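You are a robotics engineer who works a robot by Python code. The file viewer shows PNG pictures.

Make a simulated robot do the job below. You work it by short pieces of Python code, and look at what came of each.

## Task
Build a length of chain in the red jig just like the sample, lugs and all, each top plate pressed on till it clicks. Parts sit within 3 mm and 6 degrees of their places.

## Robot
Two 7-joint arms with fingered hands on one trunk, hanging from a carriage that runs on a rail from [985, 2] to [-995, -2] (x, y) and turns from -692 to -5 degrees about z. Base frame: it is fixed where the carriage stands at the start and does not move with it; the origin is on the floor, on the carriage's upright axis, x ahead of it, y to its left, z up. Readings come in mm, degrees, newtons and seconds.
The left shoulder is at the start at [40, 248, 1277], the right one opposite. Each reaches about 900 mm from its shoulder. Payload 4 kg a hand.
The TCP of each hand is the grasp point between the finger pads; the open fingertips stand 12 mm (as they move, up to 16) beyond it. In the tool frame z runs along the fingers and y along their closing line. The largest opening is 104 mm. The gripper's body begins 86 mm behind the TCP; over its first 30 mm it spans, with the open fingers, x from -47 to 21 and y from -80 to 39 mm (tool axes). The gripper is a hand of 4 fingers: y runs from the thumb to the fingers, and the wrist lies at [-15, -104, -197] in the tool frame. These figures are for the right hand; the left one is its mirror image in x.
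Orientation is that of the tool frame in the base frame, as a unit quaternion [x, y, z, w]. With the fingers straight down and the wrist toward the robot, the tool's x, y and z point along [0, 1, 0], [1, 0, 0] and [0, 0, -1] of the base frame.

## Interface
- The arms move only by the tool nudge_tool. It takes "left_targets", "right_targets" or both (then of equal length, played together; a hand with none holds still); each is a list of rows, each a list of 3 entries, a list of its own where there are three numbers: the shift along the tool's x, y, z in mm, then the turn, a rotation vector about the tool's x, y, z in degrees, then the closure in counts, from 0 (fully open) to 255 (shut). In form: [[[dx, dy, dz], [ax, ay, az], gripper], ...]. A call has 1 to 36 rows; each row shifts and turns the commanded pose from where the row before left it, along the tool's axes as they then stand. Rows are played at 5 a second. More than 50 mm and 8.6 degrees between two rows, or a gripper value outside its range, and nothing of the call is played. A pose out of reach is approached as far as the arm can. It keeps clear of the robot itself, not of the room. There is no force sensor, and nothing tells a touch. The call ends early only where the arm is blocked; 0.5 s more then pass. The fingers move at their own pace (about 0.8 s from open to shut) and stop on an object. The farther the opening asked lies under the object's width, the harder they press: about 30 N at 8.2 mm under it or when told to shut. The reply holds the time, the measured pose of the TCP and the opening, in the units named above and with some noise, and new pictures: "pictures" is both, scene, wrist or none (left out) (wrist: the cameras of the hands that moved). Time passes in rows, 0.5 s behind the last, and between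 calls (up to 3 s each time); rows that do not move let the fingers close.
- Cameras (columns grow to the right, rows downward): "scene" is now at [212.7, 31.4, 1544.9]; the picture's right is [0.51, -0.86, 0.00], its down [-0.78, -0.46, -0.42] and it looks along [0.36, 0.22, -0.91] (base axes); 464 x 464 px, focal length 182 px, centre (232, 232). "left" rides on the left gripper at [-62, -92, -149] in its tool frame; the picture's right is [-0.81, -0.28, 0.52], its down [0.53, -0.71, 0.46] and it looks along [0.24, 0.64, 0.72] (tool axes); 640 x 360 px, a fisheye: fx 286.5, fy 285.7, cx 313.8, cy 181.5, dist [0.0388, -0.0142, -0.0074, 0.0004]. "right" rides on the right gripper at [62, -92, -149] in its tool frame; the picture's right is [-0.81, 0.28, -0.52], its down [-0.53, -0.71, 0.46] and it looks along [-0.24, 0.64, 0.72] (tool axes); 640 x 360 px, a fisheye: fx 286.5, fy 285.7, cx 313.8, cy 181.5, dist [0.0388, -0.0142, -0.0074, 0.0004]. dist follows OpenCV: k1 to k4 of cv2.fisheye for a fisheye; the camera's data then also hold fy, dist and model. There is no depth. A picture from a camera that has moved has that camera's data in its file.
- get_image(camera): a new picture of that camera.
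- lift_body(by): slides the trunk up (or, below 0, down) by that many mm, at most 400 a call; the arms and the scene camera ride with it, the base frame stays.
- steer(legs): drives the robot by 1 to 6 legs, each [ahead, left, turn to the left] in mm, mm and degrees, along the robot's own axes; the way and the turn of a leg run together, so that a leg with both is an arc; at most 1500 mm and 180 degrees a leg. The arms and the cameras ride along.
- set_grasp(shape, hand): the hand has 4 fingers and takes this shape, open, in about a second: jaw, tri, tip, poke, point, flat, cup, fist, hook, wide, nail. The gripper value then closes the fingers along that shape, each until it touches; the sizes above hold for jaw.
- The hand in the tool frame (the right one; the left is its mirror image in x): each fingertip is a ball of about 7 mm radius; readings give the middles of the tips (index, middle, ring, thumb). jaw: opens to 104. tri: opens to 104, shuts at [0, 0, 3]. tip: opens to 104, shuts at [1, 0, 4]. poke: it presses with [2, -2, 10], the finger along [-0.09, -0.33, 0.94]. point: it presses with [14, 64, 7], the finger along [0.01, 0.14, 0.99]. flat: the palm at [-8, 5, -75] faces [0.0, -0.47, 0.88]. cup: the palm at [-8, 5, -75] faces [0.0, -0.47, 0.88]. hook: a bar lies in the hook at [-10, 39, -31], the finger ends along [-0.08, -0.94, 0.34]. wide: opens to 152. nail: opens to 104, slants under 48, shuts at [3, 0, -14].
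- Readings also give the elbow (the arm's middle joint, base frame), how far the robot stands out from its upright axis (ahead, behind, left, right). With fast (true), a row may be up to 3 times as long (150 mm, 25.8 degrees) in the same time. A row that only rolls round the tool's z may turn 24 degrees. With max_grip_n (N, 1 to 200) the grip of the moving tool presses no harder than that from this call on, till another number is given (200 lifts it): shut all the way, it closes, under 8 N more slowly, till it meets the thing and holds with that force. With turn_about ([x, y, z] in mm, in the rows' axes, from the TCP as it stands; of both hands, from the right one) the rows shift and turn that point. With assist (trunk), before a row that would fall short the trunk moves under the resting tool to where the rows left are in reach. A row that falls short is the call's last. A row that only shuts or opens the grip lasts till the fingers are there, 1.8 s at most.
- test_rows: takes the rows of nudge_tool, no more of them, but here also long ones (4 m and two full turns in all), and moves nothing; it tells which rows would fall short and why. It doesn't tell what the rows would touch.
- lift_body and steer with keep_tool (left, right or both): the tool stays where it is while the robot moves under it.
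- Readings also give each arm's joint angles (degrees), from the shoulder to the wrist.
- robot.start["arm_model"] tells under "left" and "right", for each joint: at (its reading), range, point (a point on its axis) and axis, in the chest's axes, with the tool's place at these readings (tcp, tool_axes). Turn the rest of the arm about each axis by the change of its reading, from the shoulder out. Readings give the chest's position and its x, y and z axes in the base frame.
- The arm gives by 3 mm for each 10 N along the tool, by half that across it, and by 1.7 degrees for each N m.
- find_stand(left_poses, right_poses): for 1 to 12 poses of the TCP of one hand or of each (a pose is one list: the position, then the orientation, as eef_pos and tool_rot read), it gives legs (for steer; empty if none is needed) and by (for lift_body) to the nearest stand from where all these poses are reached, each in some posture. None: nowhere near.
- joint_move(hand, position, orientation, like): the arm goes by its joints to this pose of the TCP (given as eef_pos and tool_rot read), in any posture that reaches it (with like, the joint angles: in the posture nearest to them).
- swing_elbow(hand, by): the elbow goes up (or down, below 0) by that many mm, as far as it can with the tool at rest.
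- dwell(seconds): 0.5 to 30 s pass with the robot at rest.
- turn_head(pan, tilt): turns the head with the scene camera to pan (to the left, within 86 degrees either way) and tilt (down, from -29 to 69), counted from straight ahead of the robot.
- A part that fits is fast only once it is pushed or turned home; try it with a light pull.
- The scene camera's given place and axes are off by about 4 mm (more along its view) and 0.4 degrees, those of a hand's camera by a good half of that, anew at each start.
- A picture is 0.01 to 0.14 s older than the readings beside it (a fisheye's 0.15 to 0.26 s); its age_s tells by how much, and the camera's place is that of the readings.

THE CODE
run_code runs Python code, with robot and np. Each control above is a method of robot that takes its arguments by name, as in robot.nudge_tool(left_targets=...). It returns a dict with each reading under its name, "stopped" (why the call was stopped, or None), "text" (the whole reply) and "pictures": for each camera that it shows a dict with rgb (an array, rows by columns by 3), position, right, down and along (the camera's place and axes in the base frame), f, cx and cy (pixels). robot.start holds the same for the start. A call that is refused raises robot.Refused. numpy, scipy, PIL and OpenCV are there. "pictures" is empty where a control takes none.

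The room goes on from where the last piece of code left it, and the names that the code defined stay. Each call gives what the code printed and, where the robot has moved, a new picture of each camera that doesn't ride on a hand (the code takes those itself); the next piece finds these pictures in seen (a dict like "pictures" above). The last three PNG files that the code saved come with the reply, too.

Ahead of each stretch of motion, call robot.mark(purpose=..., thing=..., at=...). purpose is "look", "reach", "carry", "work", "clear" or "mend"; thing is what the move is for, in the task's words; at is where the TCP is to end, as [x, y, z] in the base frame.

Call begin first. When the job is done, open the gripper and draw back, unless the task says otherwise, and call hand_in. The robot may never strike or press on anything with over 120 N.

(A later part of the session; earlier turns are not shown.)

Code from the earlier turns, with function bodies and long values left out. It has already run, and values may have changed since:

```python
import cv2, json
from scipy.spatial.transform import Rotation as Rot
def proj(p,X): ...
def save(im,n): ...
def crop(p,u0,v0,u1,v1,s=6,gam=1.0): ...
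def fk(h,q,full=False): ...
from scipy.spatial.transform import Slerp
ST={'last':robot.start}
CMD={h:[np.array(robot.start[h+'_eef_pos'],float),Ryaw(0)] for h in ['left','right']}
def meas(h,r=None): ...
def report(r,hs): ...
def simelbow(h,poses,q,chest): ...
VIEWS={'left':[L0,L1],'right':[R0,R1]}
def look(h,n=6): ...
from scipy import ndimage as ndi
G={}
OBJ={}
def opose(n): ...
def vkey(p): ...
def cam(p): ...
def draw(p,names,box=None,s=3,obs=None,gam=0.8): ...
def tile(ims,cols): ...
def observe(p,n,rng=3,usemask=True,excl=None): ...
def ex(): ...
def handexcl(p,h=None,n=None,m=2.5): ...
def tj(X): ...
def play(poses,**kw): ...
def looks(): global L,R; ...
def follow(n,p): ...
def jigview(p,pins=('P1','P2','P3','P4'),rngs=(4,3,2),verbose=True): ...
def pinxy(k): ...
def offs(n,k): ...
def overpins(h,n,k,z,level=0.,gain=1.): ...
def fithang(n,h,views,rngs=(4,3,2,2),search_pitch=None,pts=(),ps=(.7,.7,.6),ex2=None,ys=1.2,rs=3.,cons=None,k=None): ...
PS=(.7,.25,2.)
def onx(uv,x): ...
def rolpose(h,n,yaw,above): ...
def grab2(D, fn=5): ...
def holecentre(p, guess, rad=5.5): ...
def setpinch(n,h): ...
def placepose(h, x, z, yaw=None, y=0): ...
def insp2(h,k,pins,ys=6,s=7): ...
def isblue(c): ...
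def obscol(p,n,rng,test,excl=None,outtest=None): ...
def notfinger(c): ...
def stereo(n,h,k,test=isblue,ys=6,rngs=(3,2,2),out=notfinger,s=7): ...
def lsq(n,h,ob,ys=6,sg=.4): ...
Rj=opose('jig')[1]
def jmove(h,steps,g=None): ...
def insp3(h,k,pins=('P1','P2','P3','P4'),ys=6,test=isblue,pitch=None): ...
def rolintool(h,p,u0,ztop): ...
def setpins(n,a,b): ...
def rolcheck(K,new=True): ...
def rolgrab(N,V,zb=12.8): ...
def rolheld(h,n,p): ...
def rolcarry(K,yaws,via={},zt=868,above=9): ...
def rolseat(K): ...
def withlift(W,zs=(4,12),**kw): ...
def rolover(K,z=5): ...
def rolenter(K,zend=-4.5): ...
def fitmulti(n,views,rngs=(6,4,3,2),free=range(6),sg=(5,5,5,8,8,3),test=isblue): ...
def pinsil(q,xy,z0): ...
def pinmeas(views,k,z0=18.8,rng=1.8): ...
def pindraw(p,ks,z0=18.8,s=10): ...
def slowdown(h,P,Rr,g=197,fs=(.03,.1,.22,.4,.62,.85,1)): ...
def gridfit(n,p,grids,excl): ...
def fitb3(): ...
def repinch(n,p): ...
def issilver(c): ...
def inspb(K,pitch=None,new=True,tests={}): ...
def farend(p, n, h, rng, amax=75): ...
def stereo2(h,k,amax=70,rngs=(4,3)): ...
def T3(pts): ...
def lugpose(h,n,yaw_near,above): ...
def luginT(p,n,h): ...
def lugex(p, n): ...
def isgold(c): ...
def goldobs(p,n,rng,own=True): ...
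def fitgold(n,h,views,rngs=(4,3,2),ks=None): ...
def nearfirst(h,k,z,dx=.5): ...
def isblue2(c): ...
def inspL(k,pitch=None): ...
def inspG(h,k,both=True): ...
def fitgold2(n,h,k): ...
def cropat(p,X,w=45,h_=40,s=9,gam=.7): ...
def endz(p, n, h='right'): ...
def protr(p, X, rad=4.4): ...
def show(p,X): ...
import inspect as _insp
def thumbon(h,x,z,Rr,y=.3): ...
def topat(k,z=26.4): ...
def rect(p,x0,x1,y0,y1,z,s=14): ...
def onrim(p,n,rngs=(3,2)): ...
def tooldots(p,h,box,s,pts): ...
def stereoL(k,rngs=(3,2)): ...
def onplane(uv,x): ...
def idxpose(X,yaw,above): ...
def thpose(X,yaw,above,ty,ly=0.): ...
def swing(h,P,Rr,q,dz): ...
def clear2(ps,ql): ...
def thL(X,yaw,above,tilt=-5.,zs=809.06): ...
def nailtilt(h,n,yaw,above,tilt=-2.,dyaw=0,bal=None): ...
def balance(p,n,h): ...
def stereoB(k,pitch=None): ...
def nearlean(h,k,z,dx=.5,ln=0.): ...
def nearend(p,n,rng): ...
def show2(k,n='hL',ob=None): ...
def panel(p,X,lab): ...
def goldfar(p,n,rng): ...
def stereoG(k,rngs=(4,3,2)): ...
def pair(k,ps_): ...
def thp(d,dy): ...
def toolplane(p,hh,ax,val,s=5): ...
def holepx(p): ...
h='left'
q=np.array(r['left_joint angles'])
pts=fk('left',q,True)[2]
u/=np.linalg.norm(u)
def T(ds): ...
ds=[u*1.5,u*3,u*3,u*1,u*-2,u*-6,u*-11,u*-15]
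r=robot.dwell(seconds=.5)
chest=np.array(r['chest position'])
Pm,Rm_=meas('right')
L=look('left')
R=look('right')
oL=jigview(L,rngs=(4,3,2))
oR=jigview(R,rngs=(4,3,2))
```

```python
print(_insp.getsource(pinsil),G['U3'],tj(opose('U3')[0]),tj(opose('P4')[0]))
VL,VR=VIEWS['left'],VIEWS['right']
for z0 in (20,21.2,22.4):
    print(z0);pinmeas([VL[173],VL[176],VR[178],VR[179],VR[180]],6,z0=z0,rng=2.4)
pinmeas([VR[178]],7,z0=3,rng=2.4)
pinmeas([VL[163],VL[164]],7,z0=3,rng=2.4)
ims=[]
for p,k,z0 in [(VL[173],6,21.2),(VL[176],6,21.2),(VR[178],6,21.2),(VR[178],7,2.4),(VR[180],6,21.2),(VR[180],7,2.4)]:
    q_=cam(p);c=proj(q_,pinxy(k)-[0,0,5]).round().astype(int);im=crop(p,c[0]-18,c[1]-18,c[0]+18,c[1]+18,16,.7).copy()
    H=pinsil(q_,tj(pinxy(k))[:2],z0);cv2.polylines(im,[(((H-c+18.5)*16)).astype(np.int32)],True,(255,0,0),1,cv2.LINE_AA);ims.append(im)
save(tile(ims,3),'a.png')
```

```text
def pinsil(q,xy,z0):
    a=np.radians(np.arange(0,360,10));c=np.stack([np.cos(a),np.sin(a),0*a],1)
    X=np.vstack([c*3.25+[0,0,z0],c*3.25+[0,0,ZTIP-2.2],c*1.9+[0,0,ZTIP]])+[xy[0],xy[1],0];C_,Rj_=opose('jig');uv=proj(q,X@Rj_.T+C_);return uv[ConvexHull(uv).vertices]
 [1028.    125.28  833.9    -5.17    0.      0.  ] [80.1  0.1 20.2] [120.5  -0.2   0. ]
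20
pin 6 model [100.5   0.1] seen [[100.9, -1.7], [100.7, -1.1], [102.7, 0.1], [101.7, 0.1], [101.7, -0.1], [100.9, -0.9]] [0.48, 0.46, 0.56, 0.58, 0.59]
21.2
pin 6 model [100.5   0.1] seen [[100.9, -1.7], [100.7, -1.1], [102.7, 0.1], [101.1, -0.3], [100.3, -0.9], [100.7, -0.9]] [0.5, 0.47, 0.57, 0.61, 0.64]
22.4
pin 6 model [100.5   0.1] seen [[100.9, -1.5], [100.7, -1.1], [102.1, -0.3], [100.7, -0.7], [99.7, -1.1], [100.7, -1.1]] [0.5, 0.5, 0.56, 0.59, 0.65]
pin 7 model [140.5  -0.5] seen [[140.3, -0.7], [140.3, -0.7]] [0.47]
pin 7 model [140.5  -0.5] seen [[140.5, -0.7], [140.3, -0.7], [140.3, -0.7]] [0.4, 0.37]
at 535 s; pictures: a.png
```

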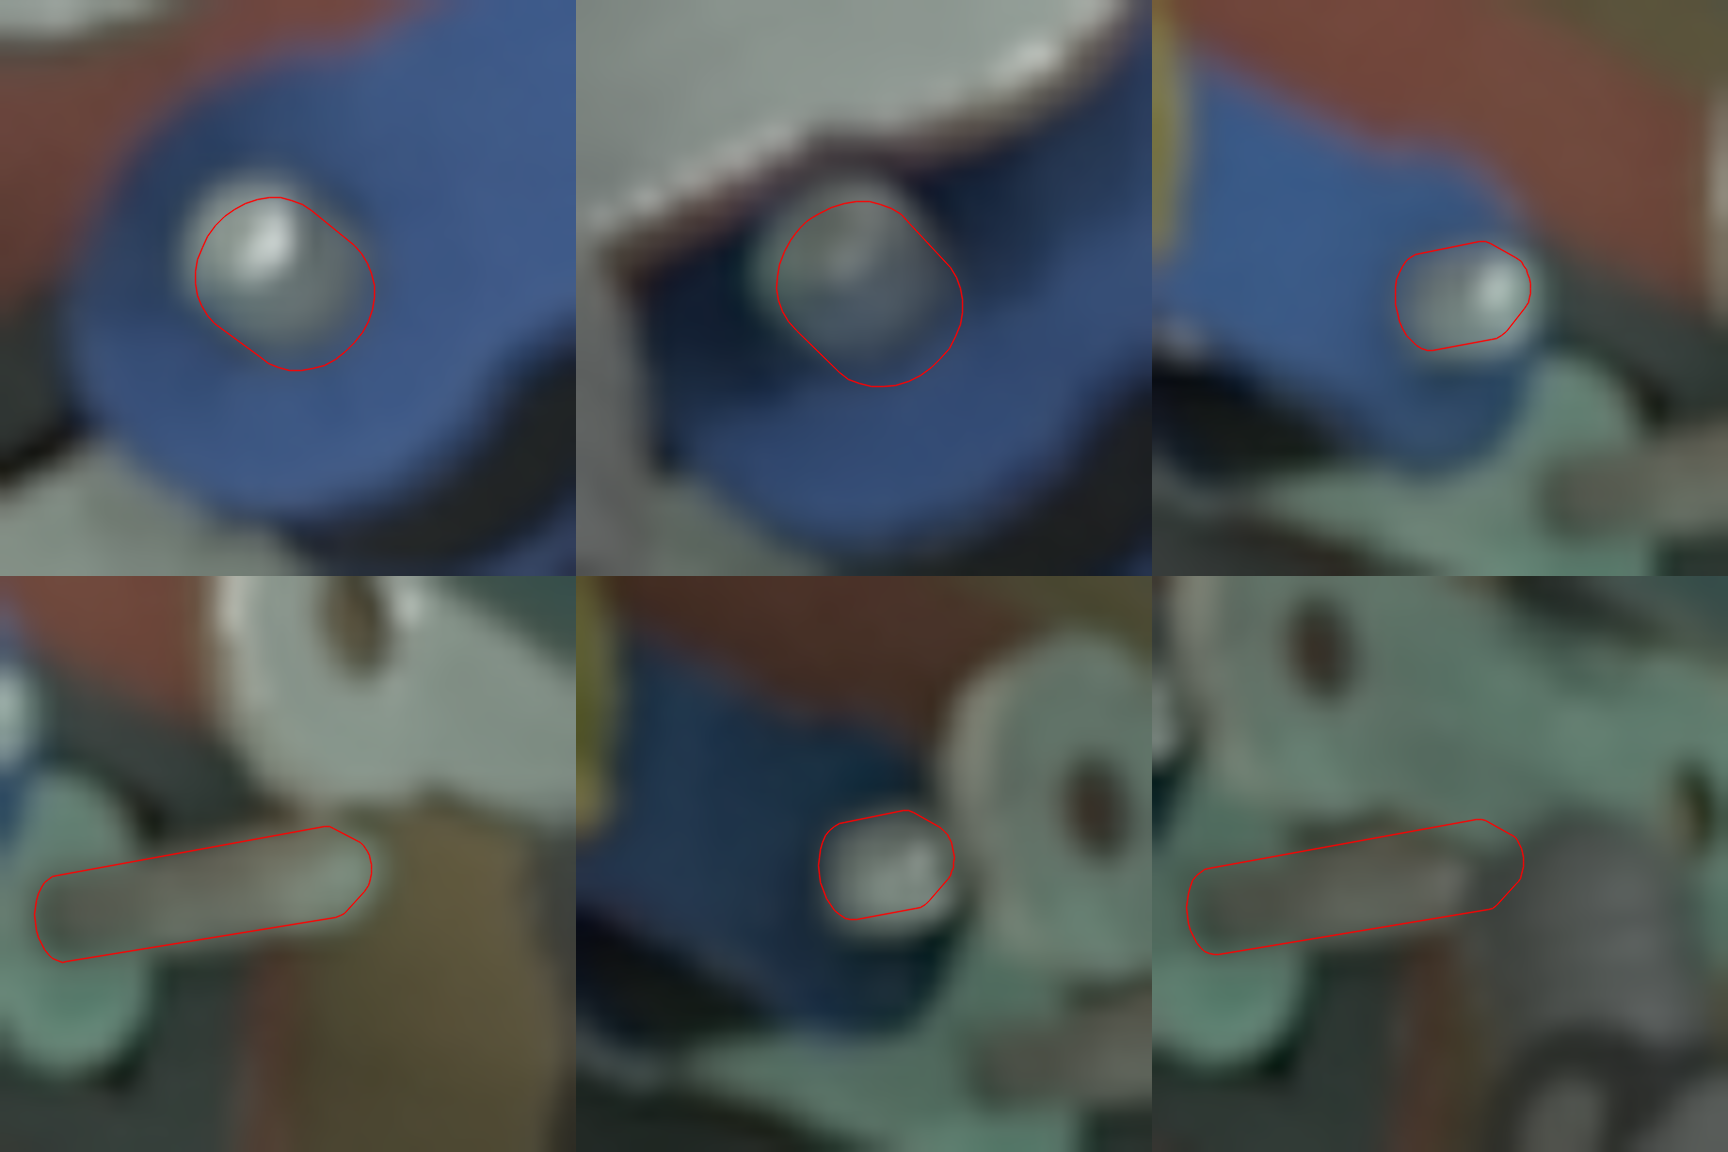

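```python
setpins('P4',(100.6,-1.0,0),(140.55,-.8,0))
def bothends(p,n,rng):
    im=p['rgb'];q=cam(p);he=handexcl(p,'left',None,3)
    teal=ndi.binary_dilation((im[...,1]>im[...,0]*1.25)&(im.max(2)<70)&(im[...,2]<im[...,1]*1.12),iterations=2)
    return observe(p,n,rng,False,lambda X,uv,T:(np.abs(X[:,0])<13)|he(X,uv,T)|teal[np.clip(uv[:,1].round().astype(int),0,359),np.clip(uv[:,0].round().astype(int),0,639)])
def stereo2(k,rngs=(3,2,2)):
    g0=G['hL'].copy();o=fithang('hL','left',[L],k=k,ps=PS,ys=10,rs=6);G['hL'][:]=g0
    for rng in rngs:
        o2=bothends(R,'hL',rng);ob=o+([o2] if o2 else []);lsq('hL','left',ob,10)
    offs('hL',k);show2(k,'hL',ob);return ob
ob=stereo2(6)
repinch('hL',L)
```

```text
hL [1055.96  121.67  862.42  171.92    2.49    0.46] sd [0.21 0.28 0.59 2.22 2.84 1.81] [(43, 0.18)] pinch now [-3.25 -1.19 -6.65] y axis [1.13 2.05]
hL [1055.98  120.9   861.06  173.85    4.49    1.81] sd [0.07 0.06 0.08 0.21 0.2  0.68] pinch now [-3.03 -0.55 -5.31] y axis [2.8  0.54] [array([ 0. ,  0.2,  0.1,  0.1,  0. , -0.1, -0.1, -0.1, -0.1, -0.1, -0.1, -0.1,  0. ,  0.2,  0. ,  0.2,  0.1,  0. , -0. , -0. , -0.2, -0.1,  0.3,  0.5,  0.2,
       -0.2,  0. , -0.1,  0.1,  0.3,  0.4,  0.4,  0.5,  0.6, -0. , -0.2, -0.1,  0.2,  0.1,  0.2, -0.3, -0.1,  0. , -0.3, -0.4, -0.4, -0.3, -0.2,  0.2,  0.2,
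        0.3,  0.3, -0. , -0.1, -0.2, -0. ,  0.1, -0.1])]
hL [1055.98  120.89  861.05  173.84    4.48    1.8 ] sd [0.07 0.07 0.08 0.21 0.2  0.69] pinch now [-3.03 -0.55 -5.3 ] y axis [2.8  0.56] [array([ 0.1,  0.2,  0.1,  0.1, -0. , -0.1, -0.1, -0.1, -0.1, -0.1, -0.1, -0.1, -0.1,  0.1,  0.3,  0.1,  0. , -0. , -0. , -0. , -0.2, -0.1,  0.3,  0.5,  0.1,
       -0.2, -0. , -0.1,  0.1,  0.3,  0.4,  0.4,  0.5,  0.6,  0. , -0.2, -0.1,  0.2,  0.1,  0.2, -0.3, -0.1, -0. , -0.2, -0.3, -0.4, -0.4, -0.2,  0.3,  0.1,
        0.3,  0.3, -0. , -0.1, -0.2, -0. ,  0.1, -0.1])]
hL [1055.98  120.89  861.06  173.82    4.49    1.78] sd [0.07 0.07 0.08 0.22 0.2  0.7 ] pinch now [-3.03 -0.54 -5.31] y axis [2.78 0.58] [array([ 0.1,  0.2,  0.1,  0.1, -0. , -0.1, -0.1, -0. , -0.1, -0.1, -0.1, -0.1, -0.1,  0.1,  0.3,  0. ,  0. , -0. , -0. , -0.2, -0.1,  0.3,  0.5,  0.1, -0.2,
       -0. , -0.1,  0.1,  0.3,  0.4,  0.4,  0.5,  0.6,  0. , -0.2, -0.1,  0.2,  0.1,  0.2, -0.3, -0.1,  0. , -0.2, -0.3, -0.4, -0.3, -0.3,  0.3,  0.2,  0.3,
        0.3, -0. , -0.1, -0.2, -0. ,  0.1, -0.1])]
hL holes minus pin tips [-12.15  -0.4   18.  ] [-12.27  -1.31  21.13]
at 535 s; pictures: a.png
```

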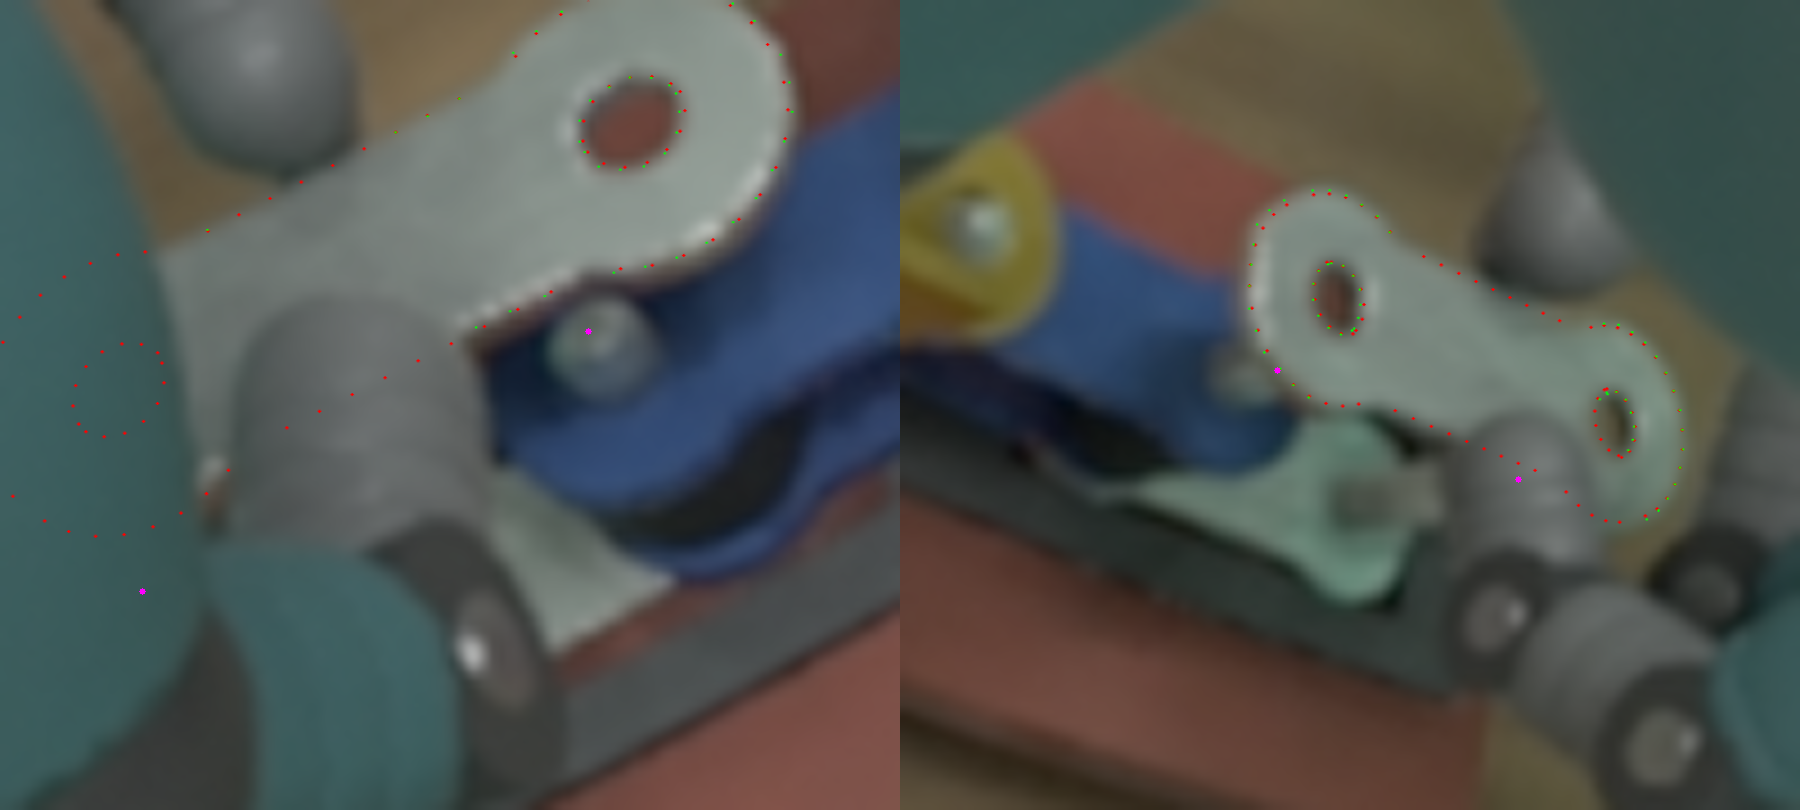

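```python
h='left'
Pn,Rn=overpins(h,'hL',6,6.5,level=.85);P0,R0=CMD[h]
print(Pn-P0,np.degrees(Rot.from_matrix(Rn@R0.T).as_rotvec()))
ts=[.2,.5,.8,1];Rm=Slerp([0,1],Rot.from_matrix([R0,Rn]))(ts).as_matrix()
rows=[(P0+t*(Pn-P0),Rm[i],255) for i,t in enumerate(ts)]
E,qq=simelbow(h,rows+[(Pn-[0,0,12],Rn,255)],np.array(ST['last']['left_joint angles']),chest);print(qq.round())
assert qq[3]>28
robot.mark(purpose='carry',thing='last top plate',at=Pn.round().tolist())
r=play({h:rows},max_grip_n=5);r=looks()
print(r['left_finger_gap'],r['left_fingertips'],holepx(L))
follow('hL',L)
oL=jigview(L,rngs=(4,3,2));oR=jigview(R,rngs=(4,3,2));follow('hL',L)
np.set_printoptions(threshold=8,edgeitems=2)
ob=stereo2(6)
np.set_printoptions(threshold=1000)
```

```text
[ 11.84  -0.13 -13.31] [0.3 3.8 1.3]
[ 48.  10. -44.  33.  81. -80. -91.]
left t 535.8 pos [1071.   118.6  844.6] err [-0.84 -3.57  2.21] yaw -97.9 rerr [-0.5  -0.46 -0.18] gap 10.1 elb [802.5, 309.0, 1137.3] q [44.5, 15.6, -43.2, 44.1, 81.0, -81.0, -86.0]
10.1 [[-2.8, 12.1, -12.9], [8.2, -2.5, -56.8], [25.5, -5.0, -63.4], [-1.0, -15.0, -14.6]] (np.float64(348.7044024704839), np.float64(211.39018061759967))
v_left177 [-0.13 -0.24  0.33 -0.01 -0.   -0.04] sd [0.85 0.47 0.87] {'jig': (34, 0.08), 'P3': (8, 0.2)}
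v_right182 [ 0.47  0.06  0.6   0.01  0.03 -0.03] sd [0.43 0.42 0.39] {'jig': (68, 0.09), 'P1': (17, 0.14), 'P4': (16, 0.07)}
hL [1066.53  119.74  847.81  173.14   -1.01    1.02] sd [0.2  0.28 0.59 2.22 2.8  1.8 ] [(43, 0.16)] pinch now [-2.95 -0.55 -5.57] y axis [1.31 1.75]
hL [1066.78  120.09  848.54  174.59    1.25    0.45] sd [0.07 0.12 0.11 0.37 0.27 0.72] pinch now [-2.93 -0.91 -6.38] y axis [2.8  2.08] [array([-0.2,  0. , ...,  1.1,  0.8], shape=(40,))]
hL [1066.78  120.08  848.62  174.4     1.27    0.52] sd [0.07 0.12 0.1  0.36 0.26 0.71] pinch now [-2.94 -0.89 -6.46] y axis [2.6  2.04] [array([-0.1,  0.1, ...,  1.1,  0.7], shape=(42,))]
hL [1066.78  120.08  848.63  174.38    1.24    0.6 ] sd [0.07 0.12 0.1  0.37 0.27 0.71] pinch now [-2.94 -0.9  -6.46] y axis [2.56 1.98] [array([-0.1,  0.1, ...,  1.1,  0.7], shape=(41,))]
hL holes minus pin tips [-1.38 -0.42  6.7 ] [-1.39 -0.94  7.56]
at 536 s; pictures: scene, a.png
```

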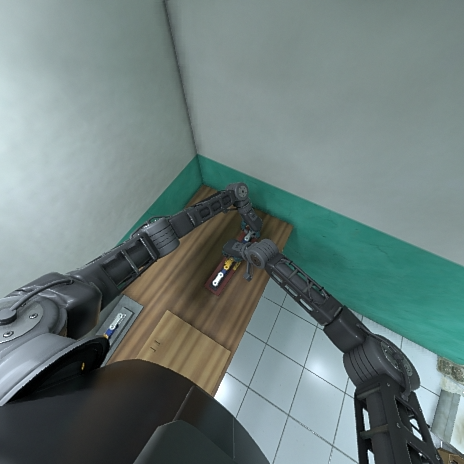

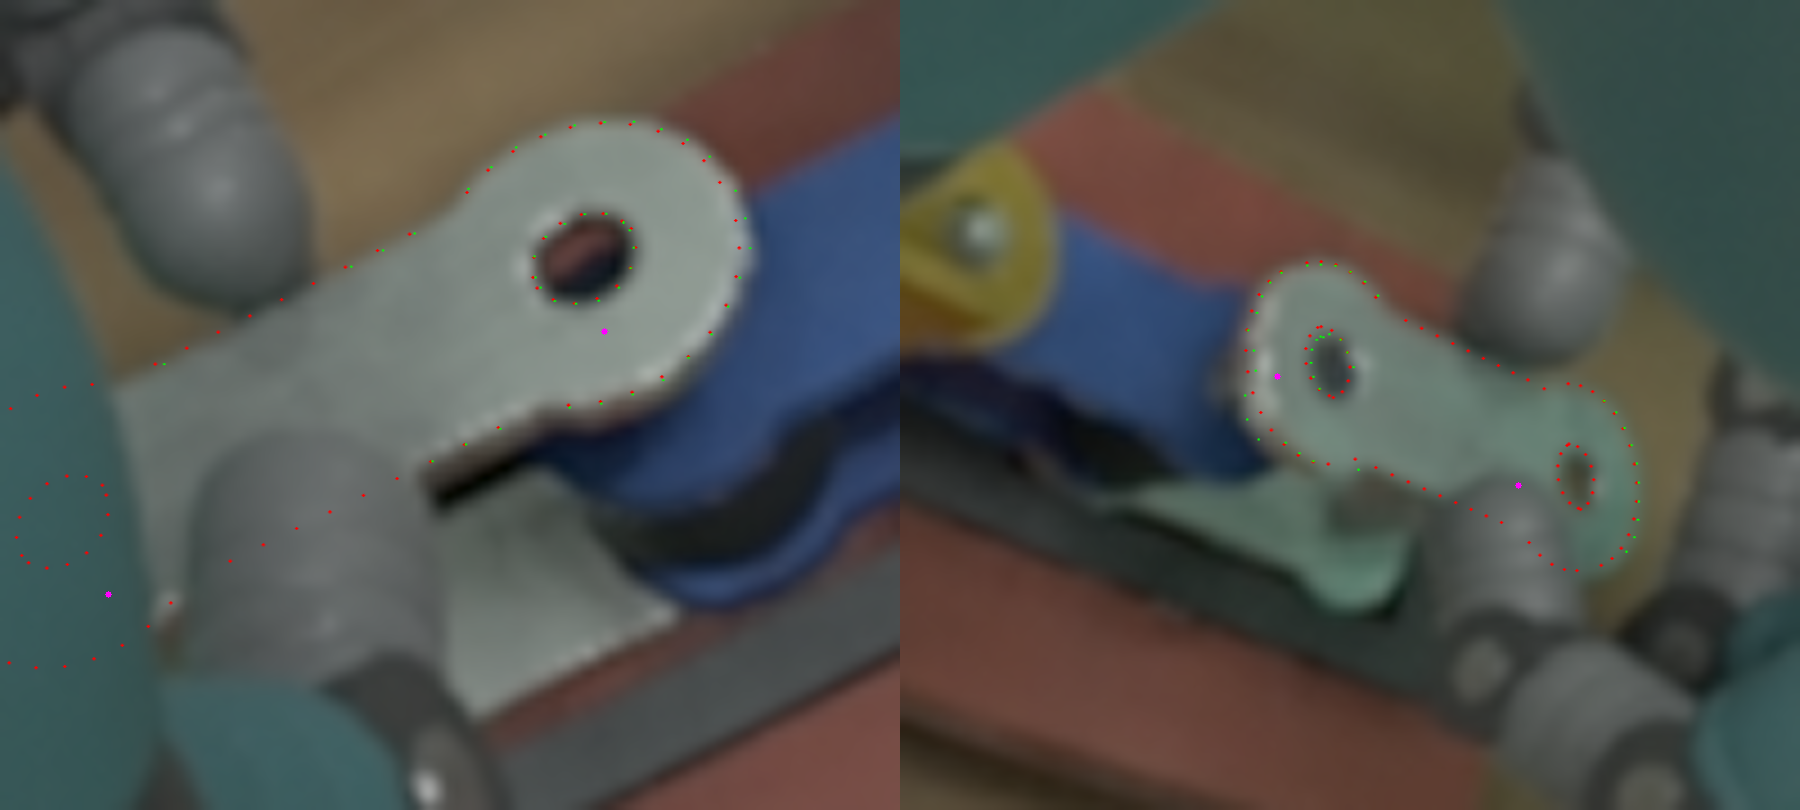

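```python
def patch(p,x0,x1,y0,y1,z,s=8):
    xs=np.arange(x0,x1,1/s);ys=np.arange(y1,y0,-1/s);X,Y=np.meshgrid(xs,ys);C_,Rj_=opose('jig')
    uv=proj(cam(p),np.stack([X,Y,np.full_like(X,z)],-1)@Rj_.T+C_).astype(np.float32);return cv2.remap(p['rgb'].astype(np.float32),uv[...,0],uv[...,1],cv2.INTER_CUBIC)
def goldness(im): return np.clip((im[...,0]-im[...,2])/(im.sum(2)+20)*3,0,1).astype(np.float32)*np.clip((im[...,1]/(im[...,0]+1)-.6)*5,0,1).astype(np.float32)
def shiftof(pa,pb,box,z,f=goldness):
    A,B=f(patch(pa,*box,z)),f(patch(pb,*box,z));W=np.eye(2,3,dtype=np.float32);cc,W=cv2.findTransformECC(A,B,W,cv2.MOTION_TRANSLATION,(3,100,1e-5),None,5);return np.array([W[0,2],-W[1,2]])/8,cc
for pa in (VL[173],VL[176]):
    print([shiftof(pa,L,b,25.5) for b in [(46,76,-9,14),(4,34,-9,14)]])
print(shiftof(VR[181],R,(50,76,-12,10),25.5),shiftof(VR[178],R,(50,76,-9,10),25.5))
save(tile([patch(p,0,115,-22,22,25.5) for p in (VL[173],VL[176],L,VR[178],VR[181],R)],2),'a.png')
```

```text
[(array([-0.88,  0.16], dtype=float32), 0.986057781883708), (array([-0.91,  0.08], dtype=float32), 0.9789413106704498)]
[(array([-1.26,  0.21], dtype=float32), 0.9912671401161471), (array([-1.23, -0.05], dtype=float32), 0.9806374077388971)]
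(array([-0.07, -0.19], dtype=float32), 0.9919312319471947) (array([ 0.48, -0.88], dtype=float32), 0.7246007063239048)
at 536 s; pictures: a.png
```

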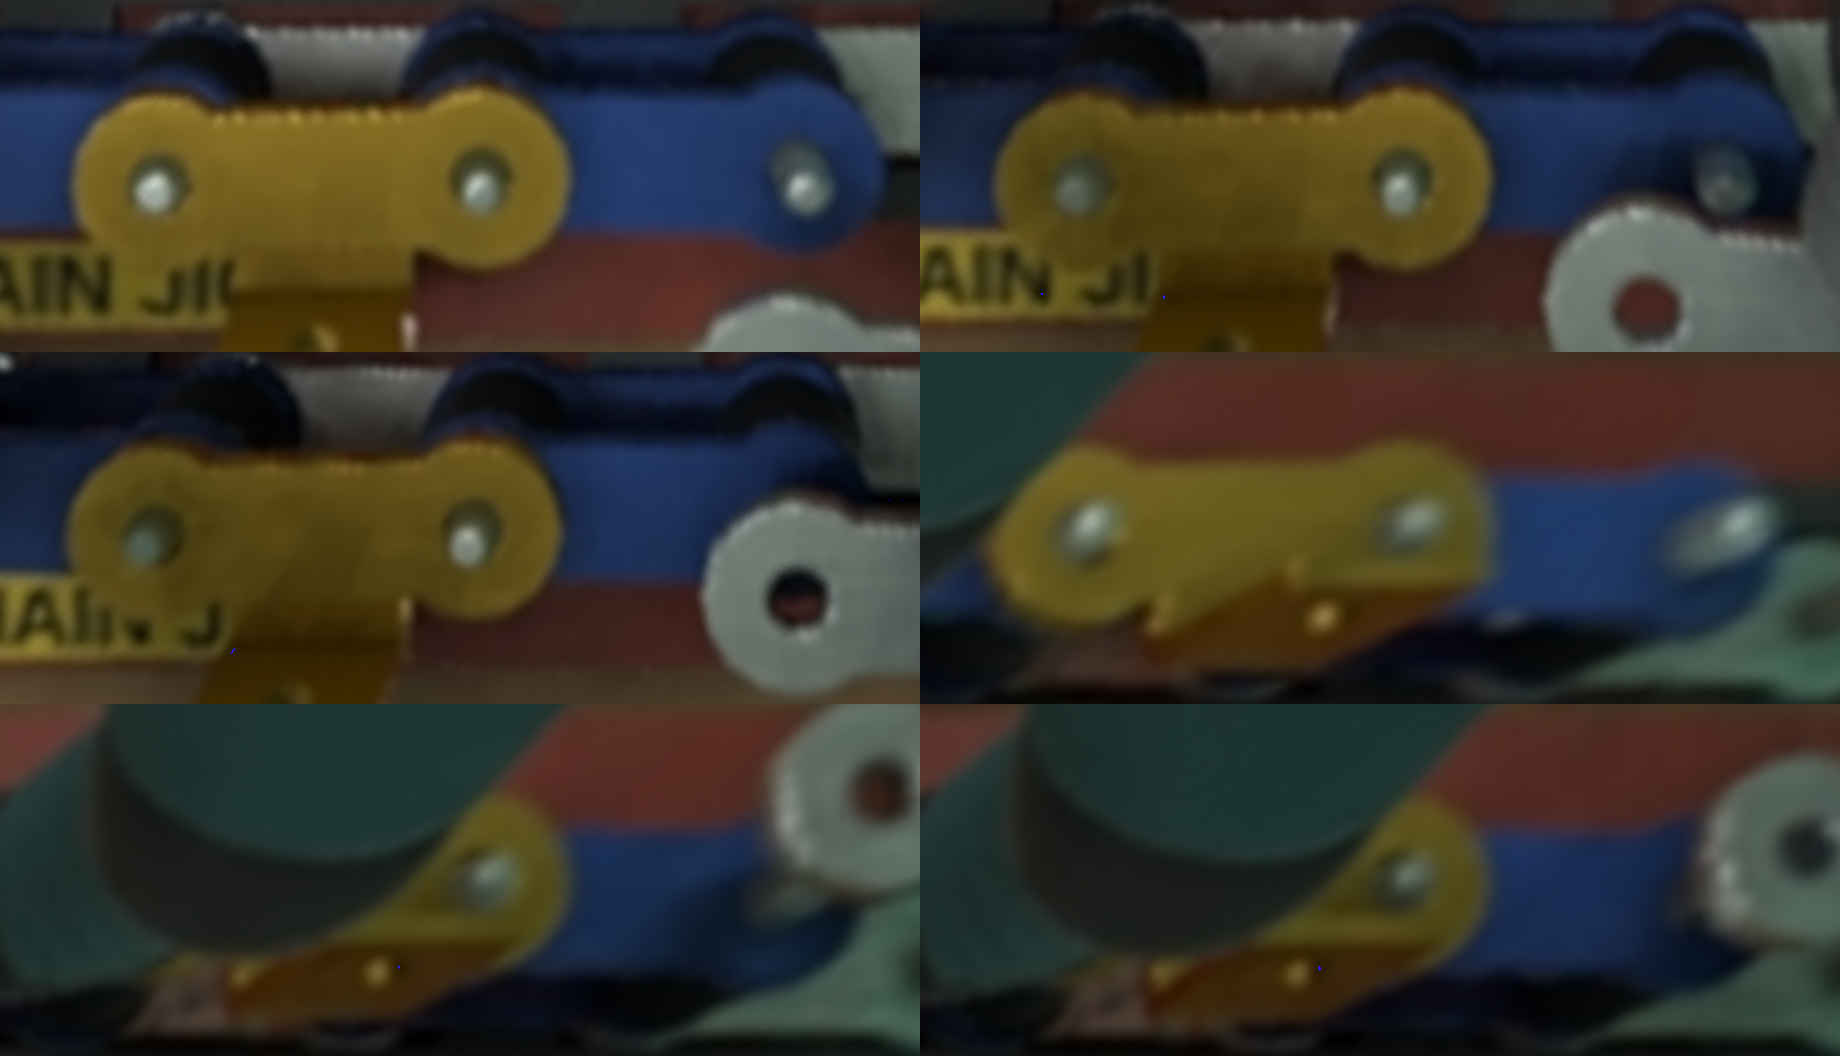

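```python
def alignL(p):
    d=np.mean([shiftof(pa,p,b,25.5)[0]*w for pa,w in ((VL[176],1),(VL[176],1),(VL[173],1)) for b in [(46,76,-9,14),(4,34,-9,14)]],0)
    G[vkey(p)][:3]-=Rj@[d[0],d[1],0];print('align',d)
alignL(L);G[vkey(R)][:3]-=Rj@[-.07,-.19,0]
print(shiftof(VL[176],L,(46,76,-9,14),25.5))
OBJ['hL']['pinch']=(OBJ['hL']['pinch'][0],np.array([-3.03,-.55,-5.31]))
follow('hL',L)
np.set_printoptions(threshold=8,edgeitems=2)
ob=stereo2(6)
np.set_printoptions(threshold=1000)
```

```text
align [-1.13  0.1 ]
(array([-0.13,  0.09], dtype=float32), 0.9908449222558098)
hL [1067.65  119.55  847.82  173.16   -0.99    1.04] sd [0.2  0.28 0.59 2.22 2.81 1.8 ] [(43, 0.16)] pinch now [-2.95 -0.56 -5.58] y axis [1.32 1.73]
hL [1067.68  119.9   848.37  174.31    0.83    0.61] sd [0.07 0.11 0.09 0.35 0.24 0.72] pinch now [-3.1  -0.89 -6.17] y axis [2.5  1.98] [array([ 0.2,  0.2, ...,  0.2, -0.1], shape=(41,))]
hL [1067.68  119.94  848.44  174.29    0.81    0.95] sd [0.07 0.11 0.1  0.35 0.26 0.71] pinch now [-3.12 -0.93 -6.24] y axis [2.42 1.65] [array([ 0.2,  0.3, ...,  0.3, -0.1], shape=(40,))]
hL [1067.68  119.94  848.44  174.29    0.81    0.93] sd [0.07 0.11 0.1  0.35 0.26 0.71] pinch now [-3.12 -0.93 -6.24] y axis [2.43 1.66] [array([ 0.2,  0.3, ...,  0.3, -0.1], shape=(40,))]
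hL holes minus pin tips [-0.47 -0.46  6.66] [-0.48 -1.03  7.22]
at 536 s; pictures: a.png
```

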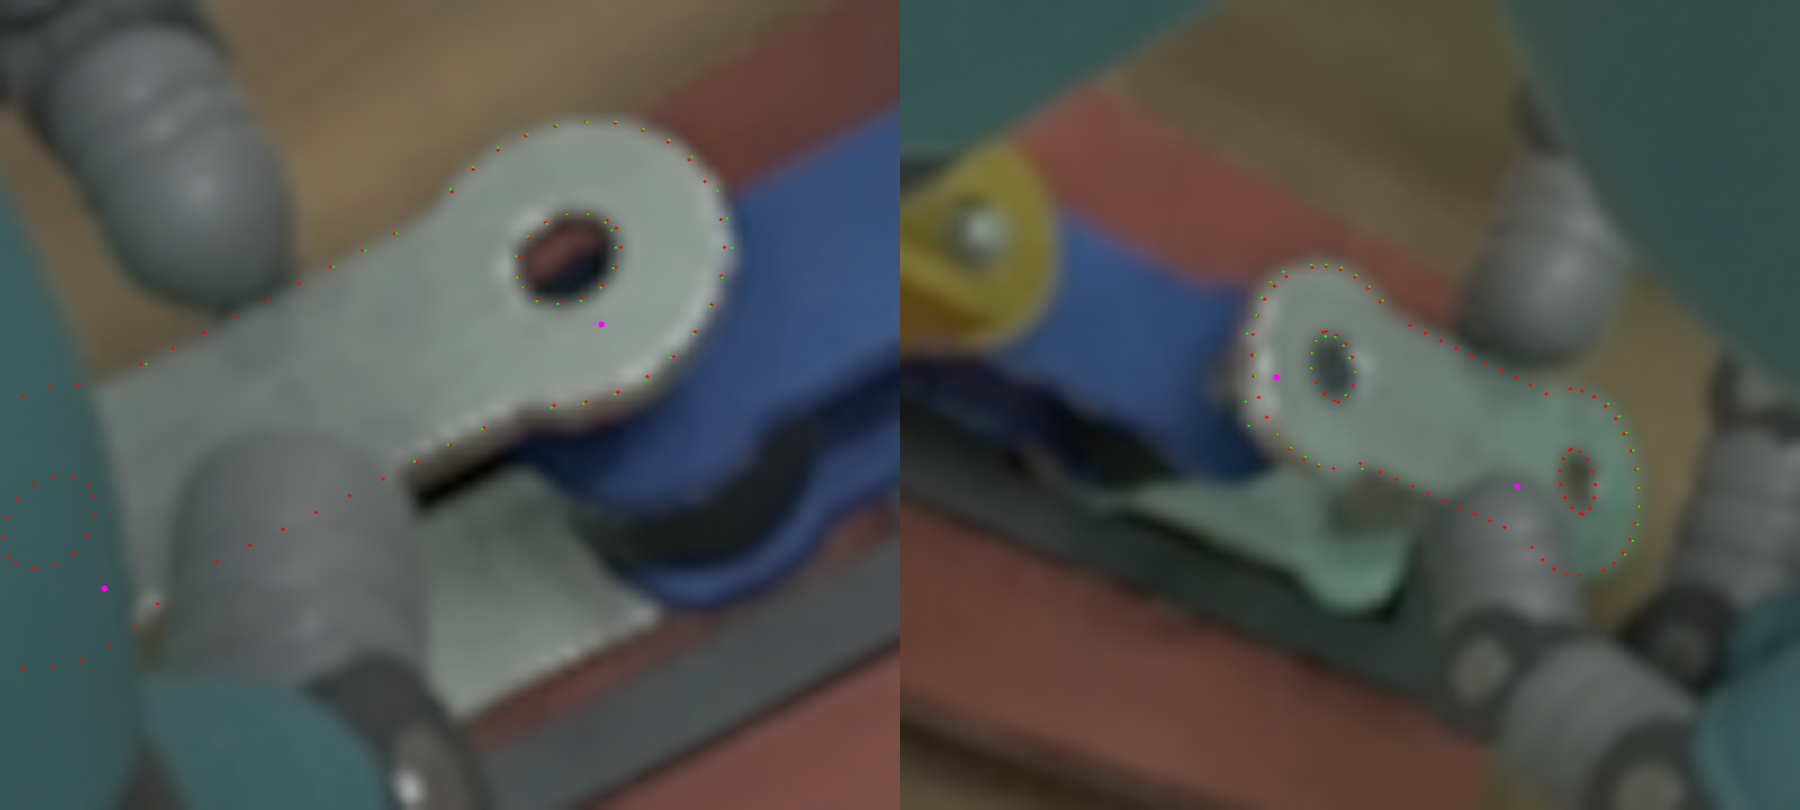

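```python
Pn,Rn=overpins(h,'hL',6,2.2,level=.6);P0,R0=CMD[h]
print(Pn-P0,np.degrees(Rot.from_matrix(Rn@R0.T).as_rotvec()))
robot.mark(purpose='carry',thing='last top plate',at=Pn.round().tolist())
r=play({h:[((P0+Pn)/2,Rn,255),(Pn,Rn,255)]},max_grip_n=5);r=looks()
print(r['left_finger_gap'],r['left_fingertips'],holepx(L))
follow('hL',L)
oL=jigview(L,rngs=(4,3,2));oR=jigview(R,rngs=(4,3,2));alignL(L);d,cc=shiftof(VR[181],R,(50,76,-12,10),25.5);G[vkey(R)][:3]-=Rj@[d[0],d[1],0];print(d);follow('hL',L)
np.set_printoptions(threshold=8,edgeitems=2)
ob=stereo2(6)
np.set_printoptions(threshold=1000)
```

```text
[ 0.46  0.76 -4.77] [0.04 0.48 0.82]
left t 537.0 pos [1072.1  121.1  838.5] err [-0.2  -1.83  0.88] yaw -96.9 rerr [-0.54 -0.58  0.03] gap 10.1 elb [806.7, 302.8, 1135.3] q [44.7, 15.0, -42.9, 42.0, 81.2, -80.4, -86.7]
10.1 [[-2.8, 12.1, -12.9], [8.2, -2.5, -56.8], [25.5, -5.0, -63.4], [-1.0, -15.0, -14.6]] (np.float64(347.79523841308264), np.float64(211.32982078899377))
v_left178 [-0.05 -0.62  0.18 -0.01 -0.01 -0.02] sd [1.2  0.61 1.08] {'jig': (33, 0.07), 'P3': (8, 0.33)}
v_right183 [ 0.47  0.06  0.5   0.01  0.03 -0.03] sd [0.43 0.41 0.41] {'jig': (66, 0.11), 'P1': (17, 0.22), 'P4': (14, 0.08)}
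align [-1.22 -0.22]
[-0.13 -0.18]
hL [1069.89  121.78  844.37  174.13   -1.21    0.67] sd [0.2  0.28 0.59 2.24 2.81 1.82] [(43, 0.16)] pinch now [-2.93 -0.56 -5.71] y axis [1.39 2.39]
hL [1069.76  121.05  842.94  175.8     0.1     2.82] sd [0.07 0.11 0.1  0.34 0.25 0.79] pinch now [-2.77  0.03 -4.28] y axis [2.67 0.  ] [array([ 0.1,  0.2, ...,  1. , -0.7], shape=(42,))]
hL [1069.74  120.9   842.89  175.52    0.23    2.55] sd [0.07 0.12 0.11 0.36 0.31 0.81] pinch now [-2.76  0.18 -4.22] y axis [2.43 0.32] [array([ 0.3,  0.2, ..., -0. , -0.9], shape=(35,))]
hL [1069.73  120.86  842.82  175.55    0.31    2.16] sd [0.07 0.11 0.11 0.34 0.31 0.81] pinch now [-2.75  0.23 -4.16] y axis [2.53 0.69] [array([ 0.2,  0.2, ..., -0.1, -0.9], shape=(36,))]
hL holes minus pin tips [1.49 0.21 1.22] [1.48 0.51 1.43]
at 538 s; pictures: scene, a.png
```

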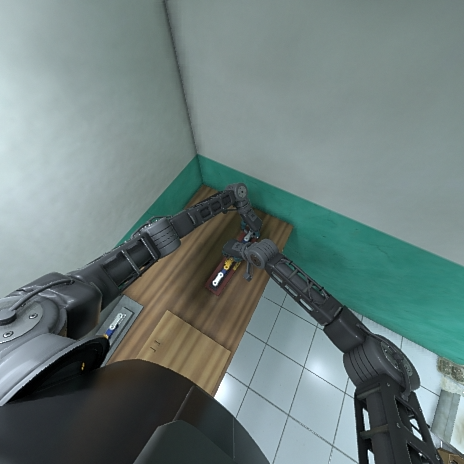

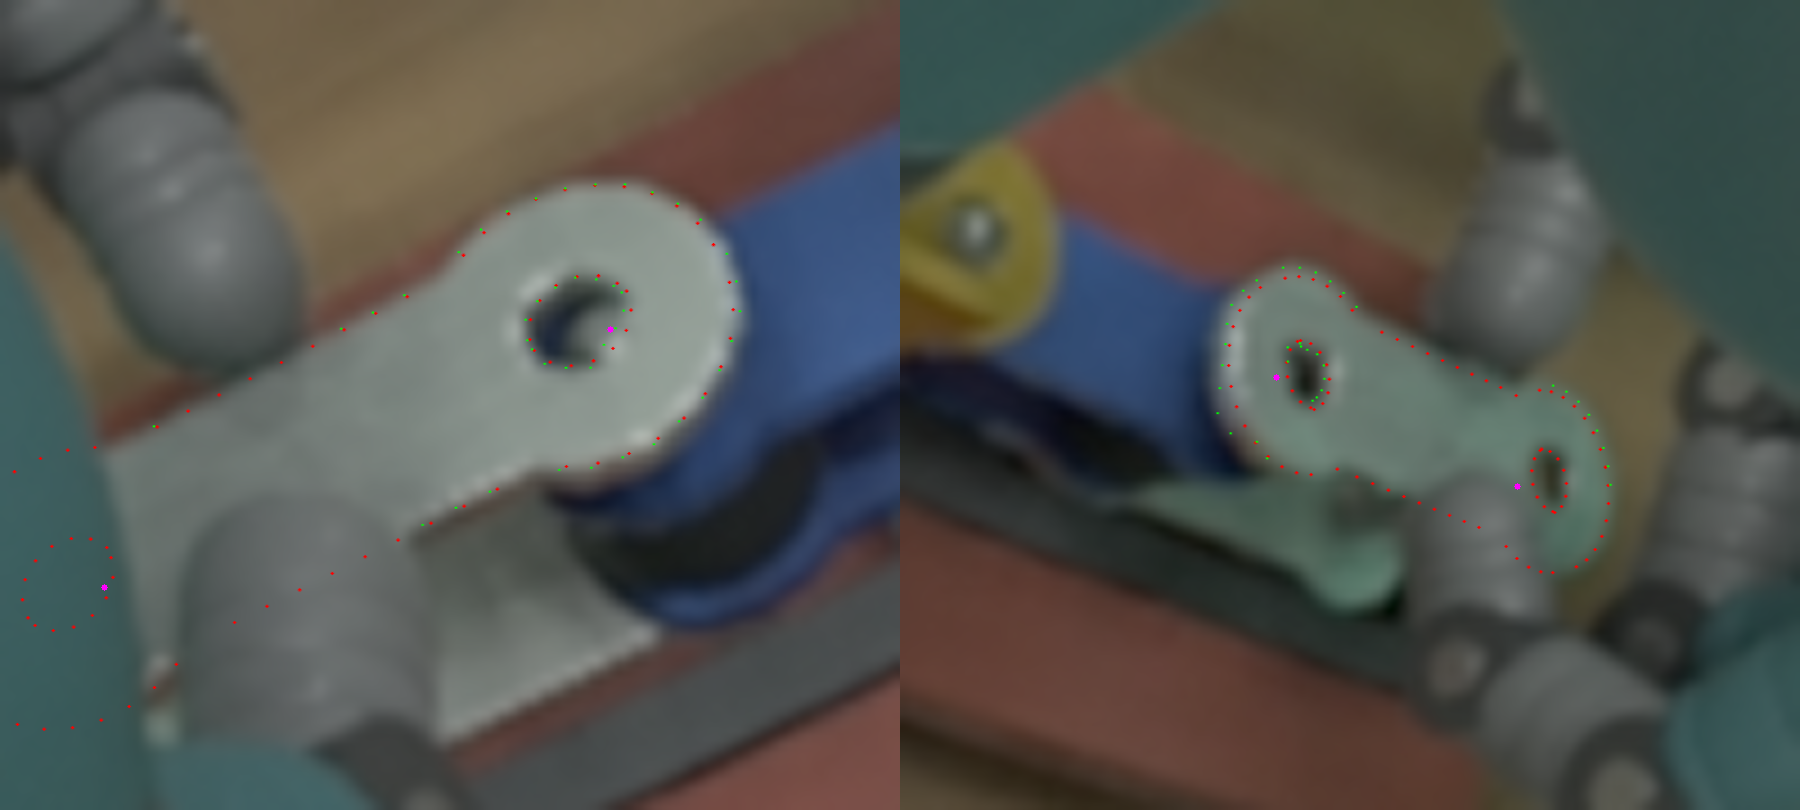

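```python
robot.mark(purpose='carry',thing='last top plate',at=(CMD[h][0]+Rj@[-1.4,-.35,-3.6]).round().tolist())
r=play({h:jmove(h,[(-1.4,-.35,0),(-1.4,-.35,-.8),(-1.4,-.35,-2.2),(-1.4,-.35,-3.6)],255)},max_grip_n=5);r=looks()
print(r['left_finger_gap'],r['left_fingertips'],holepx(L))
follow('hL',L)
oL=jigview(L,rngs=(4,3,2));oR=jigview(R,rngs=(4,3,2));alignL(L);d,cc=shiftof(VR[181],R,(50,76,-12,10),25.5);G[vkey(R)][:3]-=Rj@[d[0],d[1],0];print(d);follow('hL',L)
np.set_printoptions(threshold=8,edgeitems=2)
ob=stereo2(6)
np.set_printoptions(threshold=1000)
```

```text
left t 538.5 pos [1069.9  120.8  836.7] err [-0.97 -1.91  2.68] yaw -96.9 rerr [-0.54 -0.58  0.03] gap 10.9 elb [804.4, 306.3, 1133.8] q [44.4, 15.2, -42.9, 42.4, 81.1, -80.3, -86.6]
11.4 [[-3.8, 12.3, -13.7], [8.2, -2.5, -56.8], [25.5, -5.0, -63.4], [-1.8, -16.2, -13.3]] (np.float64(349.23717132493186), np.float64(212.22106338859666))
v_left179 [ 0.25 -0.11 -0.4   0.   -0.01  0.01] sd [1.06 0.49 0.85] {'jig': (34, 0.07), 'P3': (8, 0.22)}
v_right184 [ 0.28 -0.02  0.71  0.01  0.02 -0.04] sd [0.43 0.41 0.41] {'jig': (69, 0.07), 'P1': (17, 0.21), 'P4': (12, 0.16)}
align [-0.82 -0.06]
[ 0.09 -0.19]
hL [1067.45  121.67  841.24  170.85   -4.32    9.87] sd [0.33 0.29 0.53 2.61 3.42 2.35] [(45, 0.18)] pinch now [-3.26 -0.58 -5.17] y axis [-2.55 -6.28]
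hL [1067.75  121.77  841.24  175.91    1.85   11.98] sd [0.08 0.1  0.12 0.4  0.36 1.26] pinch now [-3.14 -0.85 -5.31] y axis [ 0.89 -8.99] [array([0.3, 0.2, ..., 0.5, 1.5], shape=(28,))]
hL [1067.73  121.81  841.32  175.27    1.27    9.53] sd [0.08 0.1  0.12 0.39 0.37 1.13] pinch now [-3.16 -0.82 -5.39] y axis [ 0.85 -6.52] [array([ 0.2,  0.2, ..., -0.9, -1.4], shape=(25,))]
hL [1067.72  121.83  841.36  174.69    0.54    9.09] sd [0.07 0.1  0.12 0.43 0.43 1.11] pinch now [-3.16 -0.82 -5.42] y axis [ 0.49 -6.02] [array([ 0.3,  0.2, ..., -1.5, -1.9], shape=(23,))]
hL holes minus pin tips [-0.61  1.29 -0.32] [-0.61  0.99  0.06]
at 539 s; pictures: scene, a.png
```

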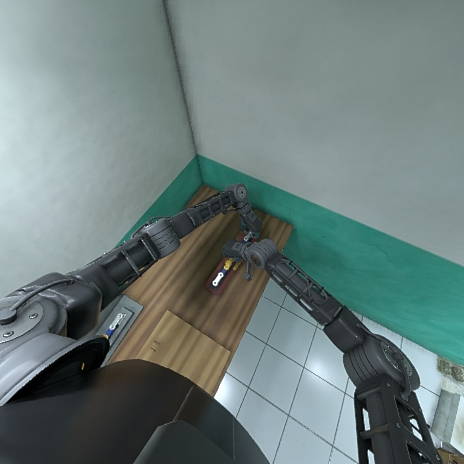

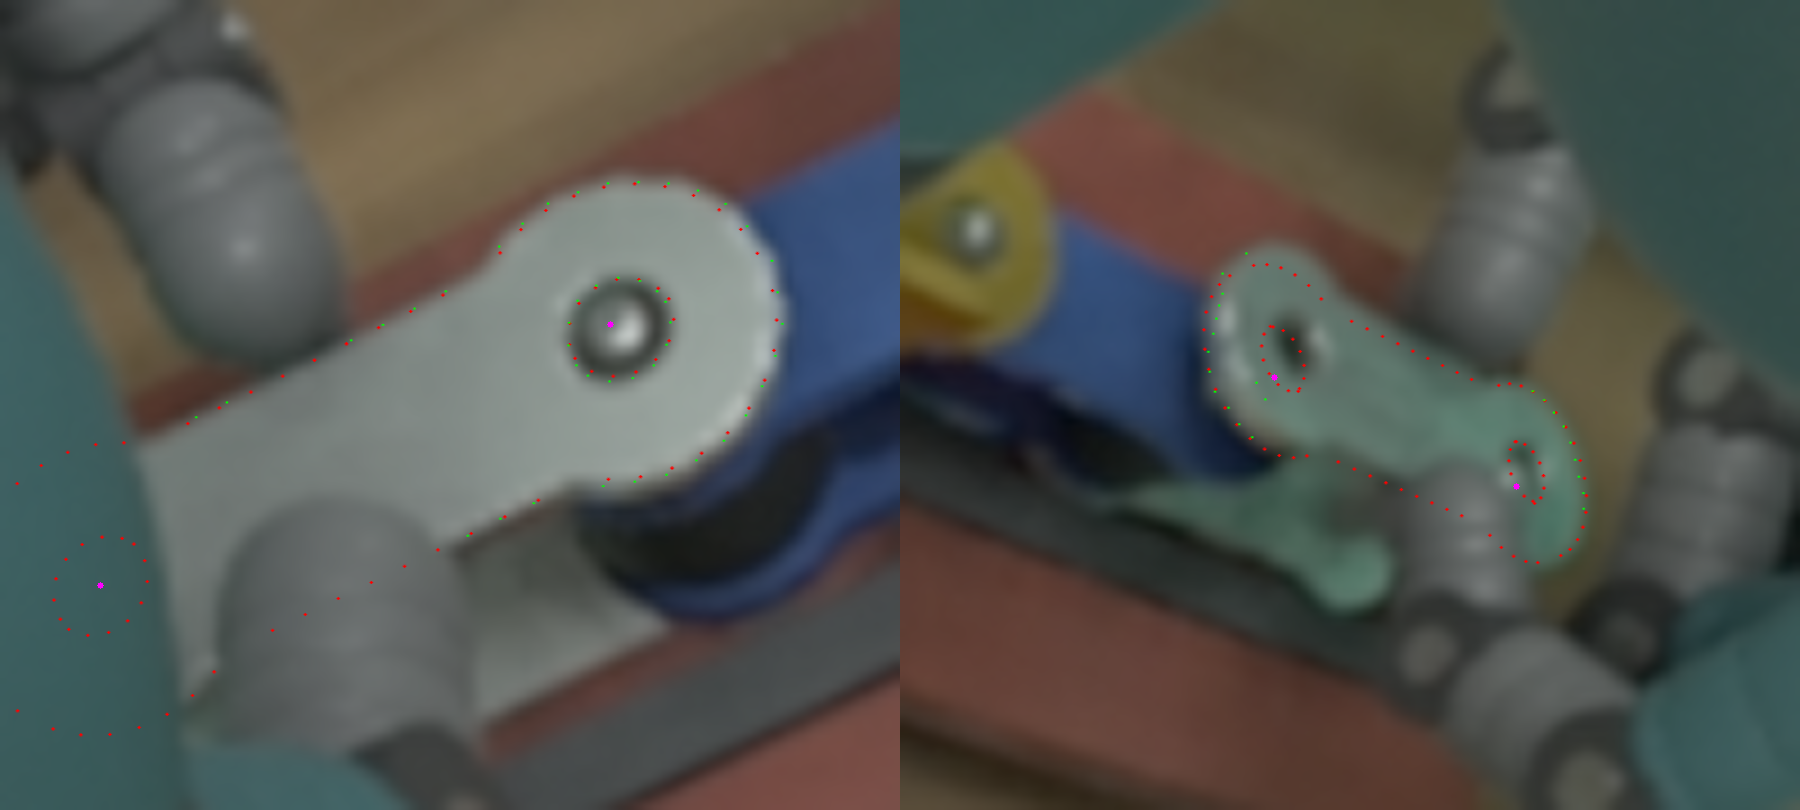

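```python
ims=[]
for p in (VR[183],R):
    im=crop(p,385,285,455,340,13,1.0).astype(float);g=im.mean(2);lo,hi=np.percentile(g,2),np.percentile(g,99.7);im=np.clip((im-lo)/(hi-lo)*255,0,255).astype(np.uint8).copy()
    for k in (6,7):
        u=proj(cam(p),pinxy(k));cv2.circle(im,(int((u[0]-385+.5)*13),int((u[1]-285+.5)*13)),3,(255,0,255),-1)
    ims.append(im)
for p in (VL[178],L):
    ims.append(crop(p,290,185,373,250,11,1.0))
save(tile(ims,2),'b.png')
g1=G['hL'].copy();oLs=[o for o in ob if o['p'] is L]
np.set_printoptions(threshold=8,edgeitems=2)
for dy,dz in [(1,1),(1.5,1.5)]:
    G['hL'][:]=g1+[0,dy,dz,0,0,0]
    for rng in (3,2,2):
        o2=bothends(R,'hL',rng);lsq('hL','left',oLs+[o2],10)
    offs('hL',6)
np.set_printoptions(threshold=1000)
show2(6,'hL',oLs+[o2])
```

```text
hL [1067.6   122.09  841.78  172.48   -2.19    7.87] sd [0.07 0.1  0.12 0.3  0.29 0.91] pinch now [-3.31 -0.97 -5.78] y axis [-1.09 -4.52] [array([0.2, 0.2, ..., 0.9, 0.6], shape=(28,))]
hL [1067.59  122.07  841.78  172.41   -2.18    7.93] sd [0.07 0.1  0.12 0.32 0.3  0.92] pinch now [-3.31 -0.95 -5.77] y axis [-1.17 -4.57] [array([0.3, 0.3, ..., 0.9, 0.6], shape=(25,))]
hL [1067.59  122.07  841.79  172.41   -2.18    7.92] sd [0.07 0.11 0.12 0.32 0.3  0.92] pinch now [-3.31 -0.95 -5.78] y axis [-1.16 -4.56] [array([0.3, 0.3, ..., 0.9, 0.6], shape=(25,))]
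hL holes minus pin tips [-0.72  2.32  1.05] [-0.79  0.43 -0.47]
hL [1067.59  122.22  841.9   172.85   -1.77    7.31] sd [0.07 0.09 0.1  0.3  0.25 0.9 ] pinch now [-3.37 -1.09 -5.9 ] y axis [-0.71 -4.02] [array([-0. , -0. , ...,  0.1, -0.2], shape=(35,))]
hL [1067.59  122.07  841.78  172.44   -2.18    7.97] sd [0.07 0.1  0.12 0.31 0.29 0.91] pinch now [-3.31 -0.96 -5.78] y axis [-1.14 -4.61] [array([0.2, 0.3, ..., 0.9, 0.7], shape=(27,))]
hL [1067.59  122.07  841.78  172.41   -2.18    7.92] sd [0.07 0.1  0.12 0.32 0.3  0.92] pinch now [-3.31 -0.95 -5.78] y axis [-1.16 -4.56] [array([0.3, 0.3, ..., 0.9, 0.6], shape=(25,))]
hL holes minus pin tips [-0.72  2.31  1.05] [-0.78  0.42 -0.48]
at 539 s; pictures: b.png, a.png
```

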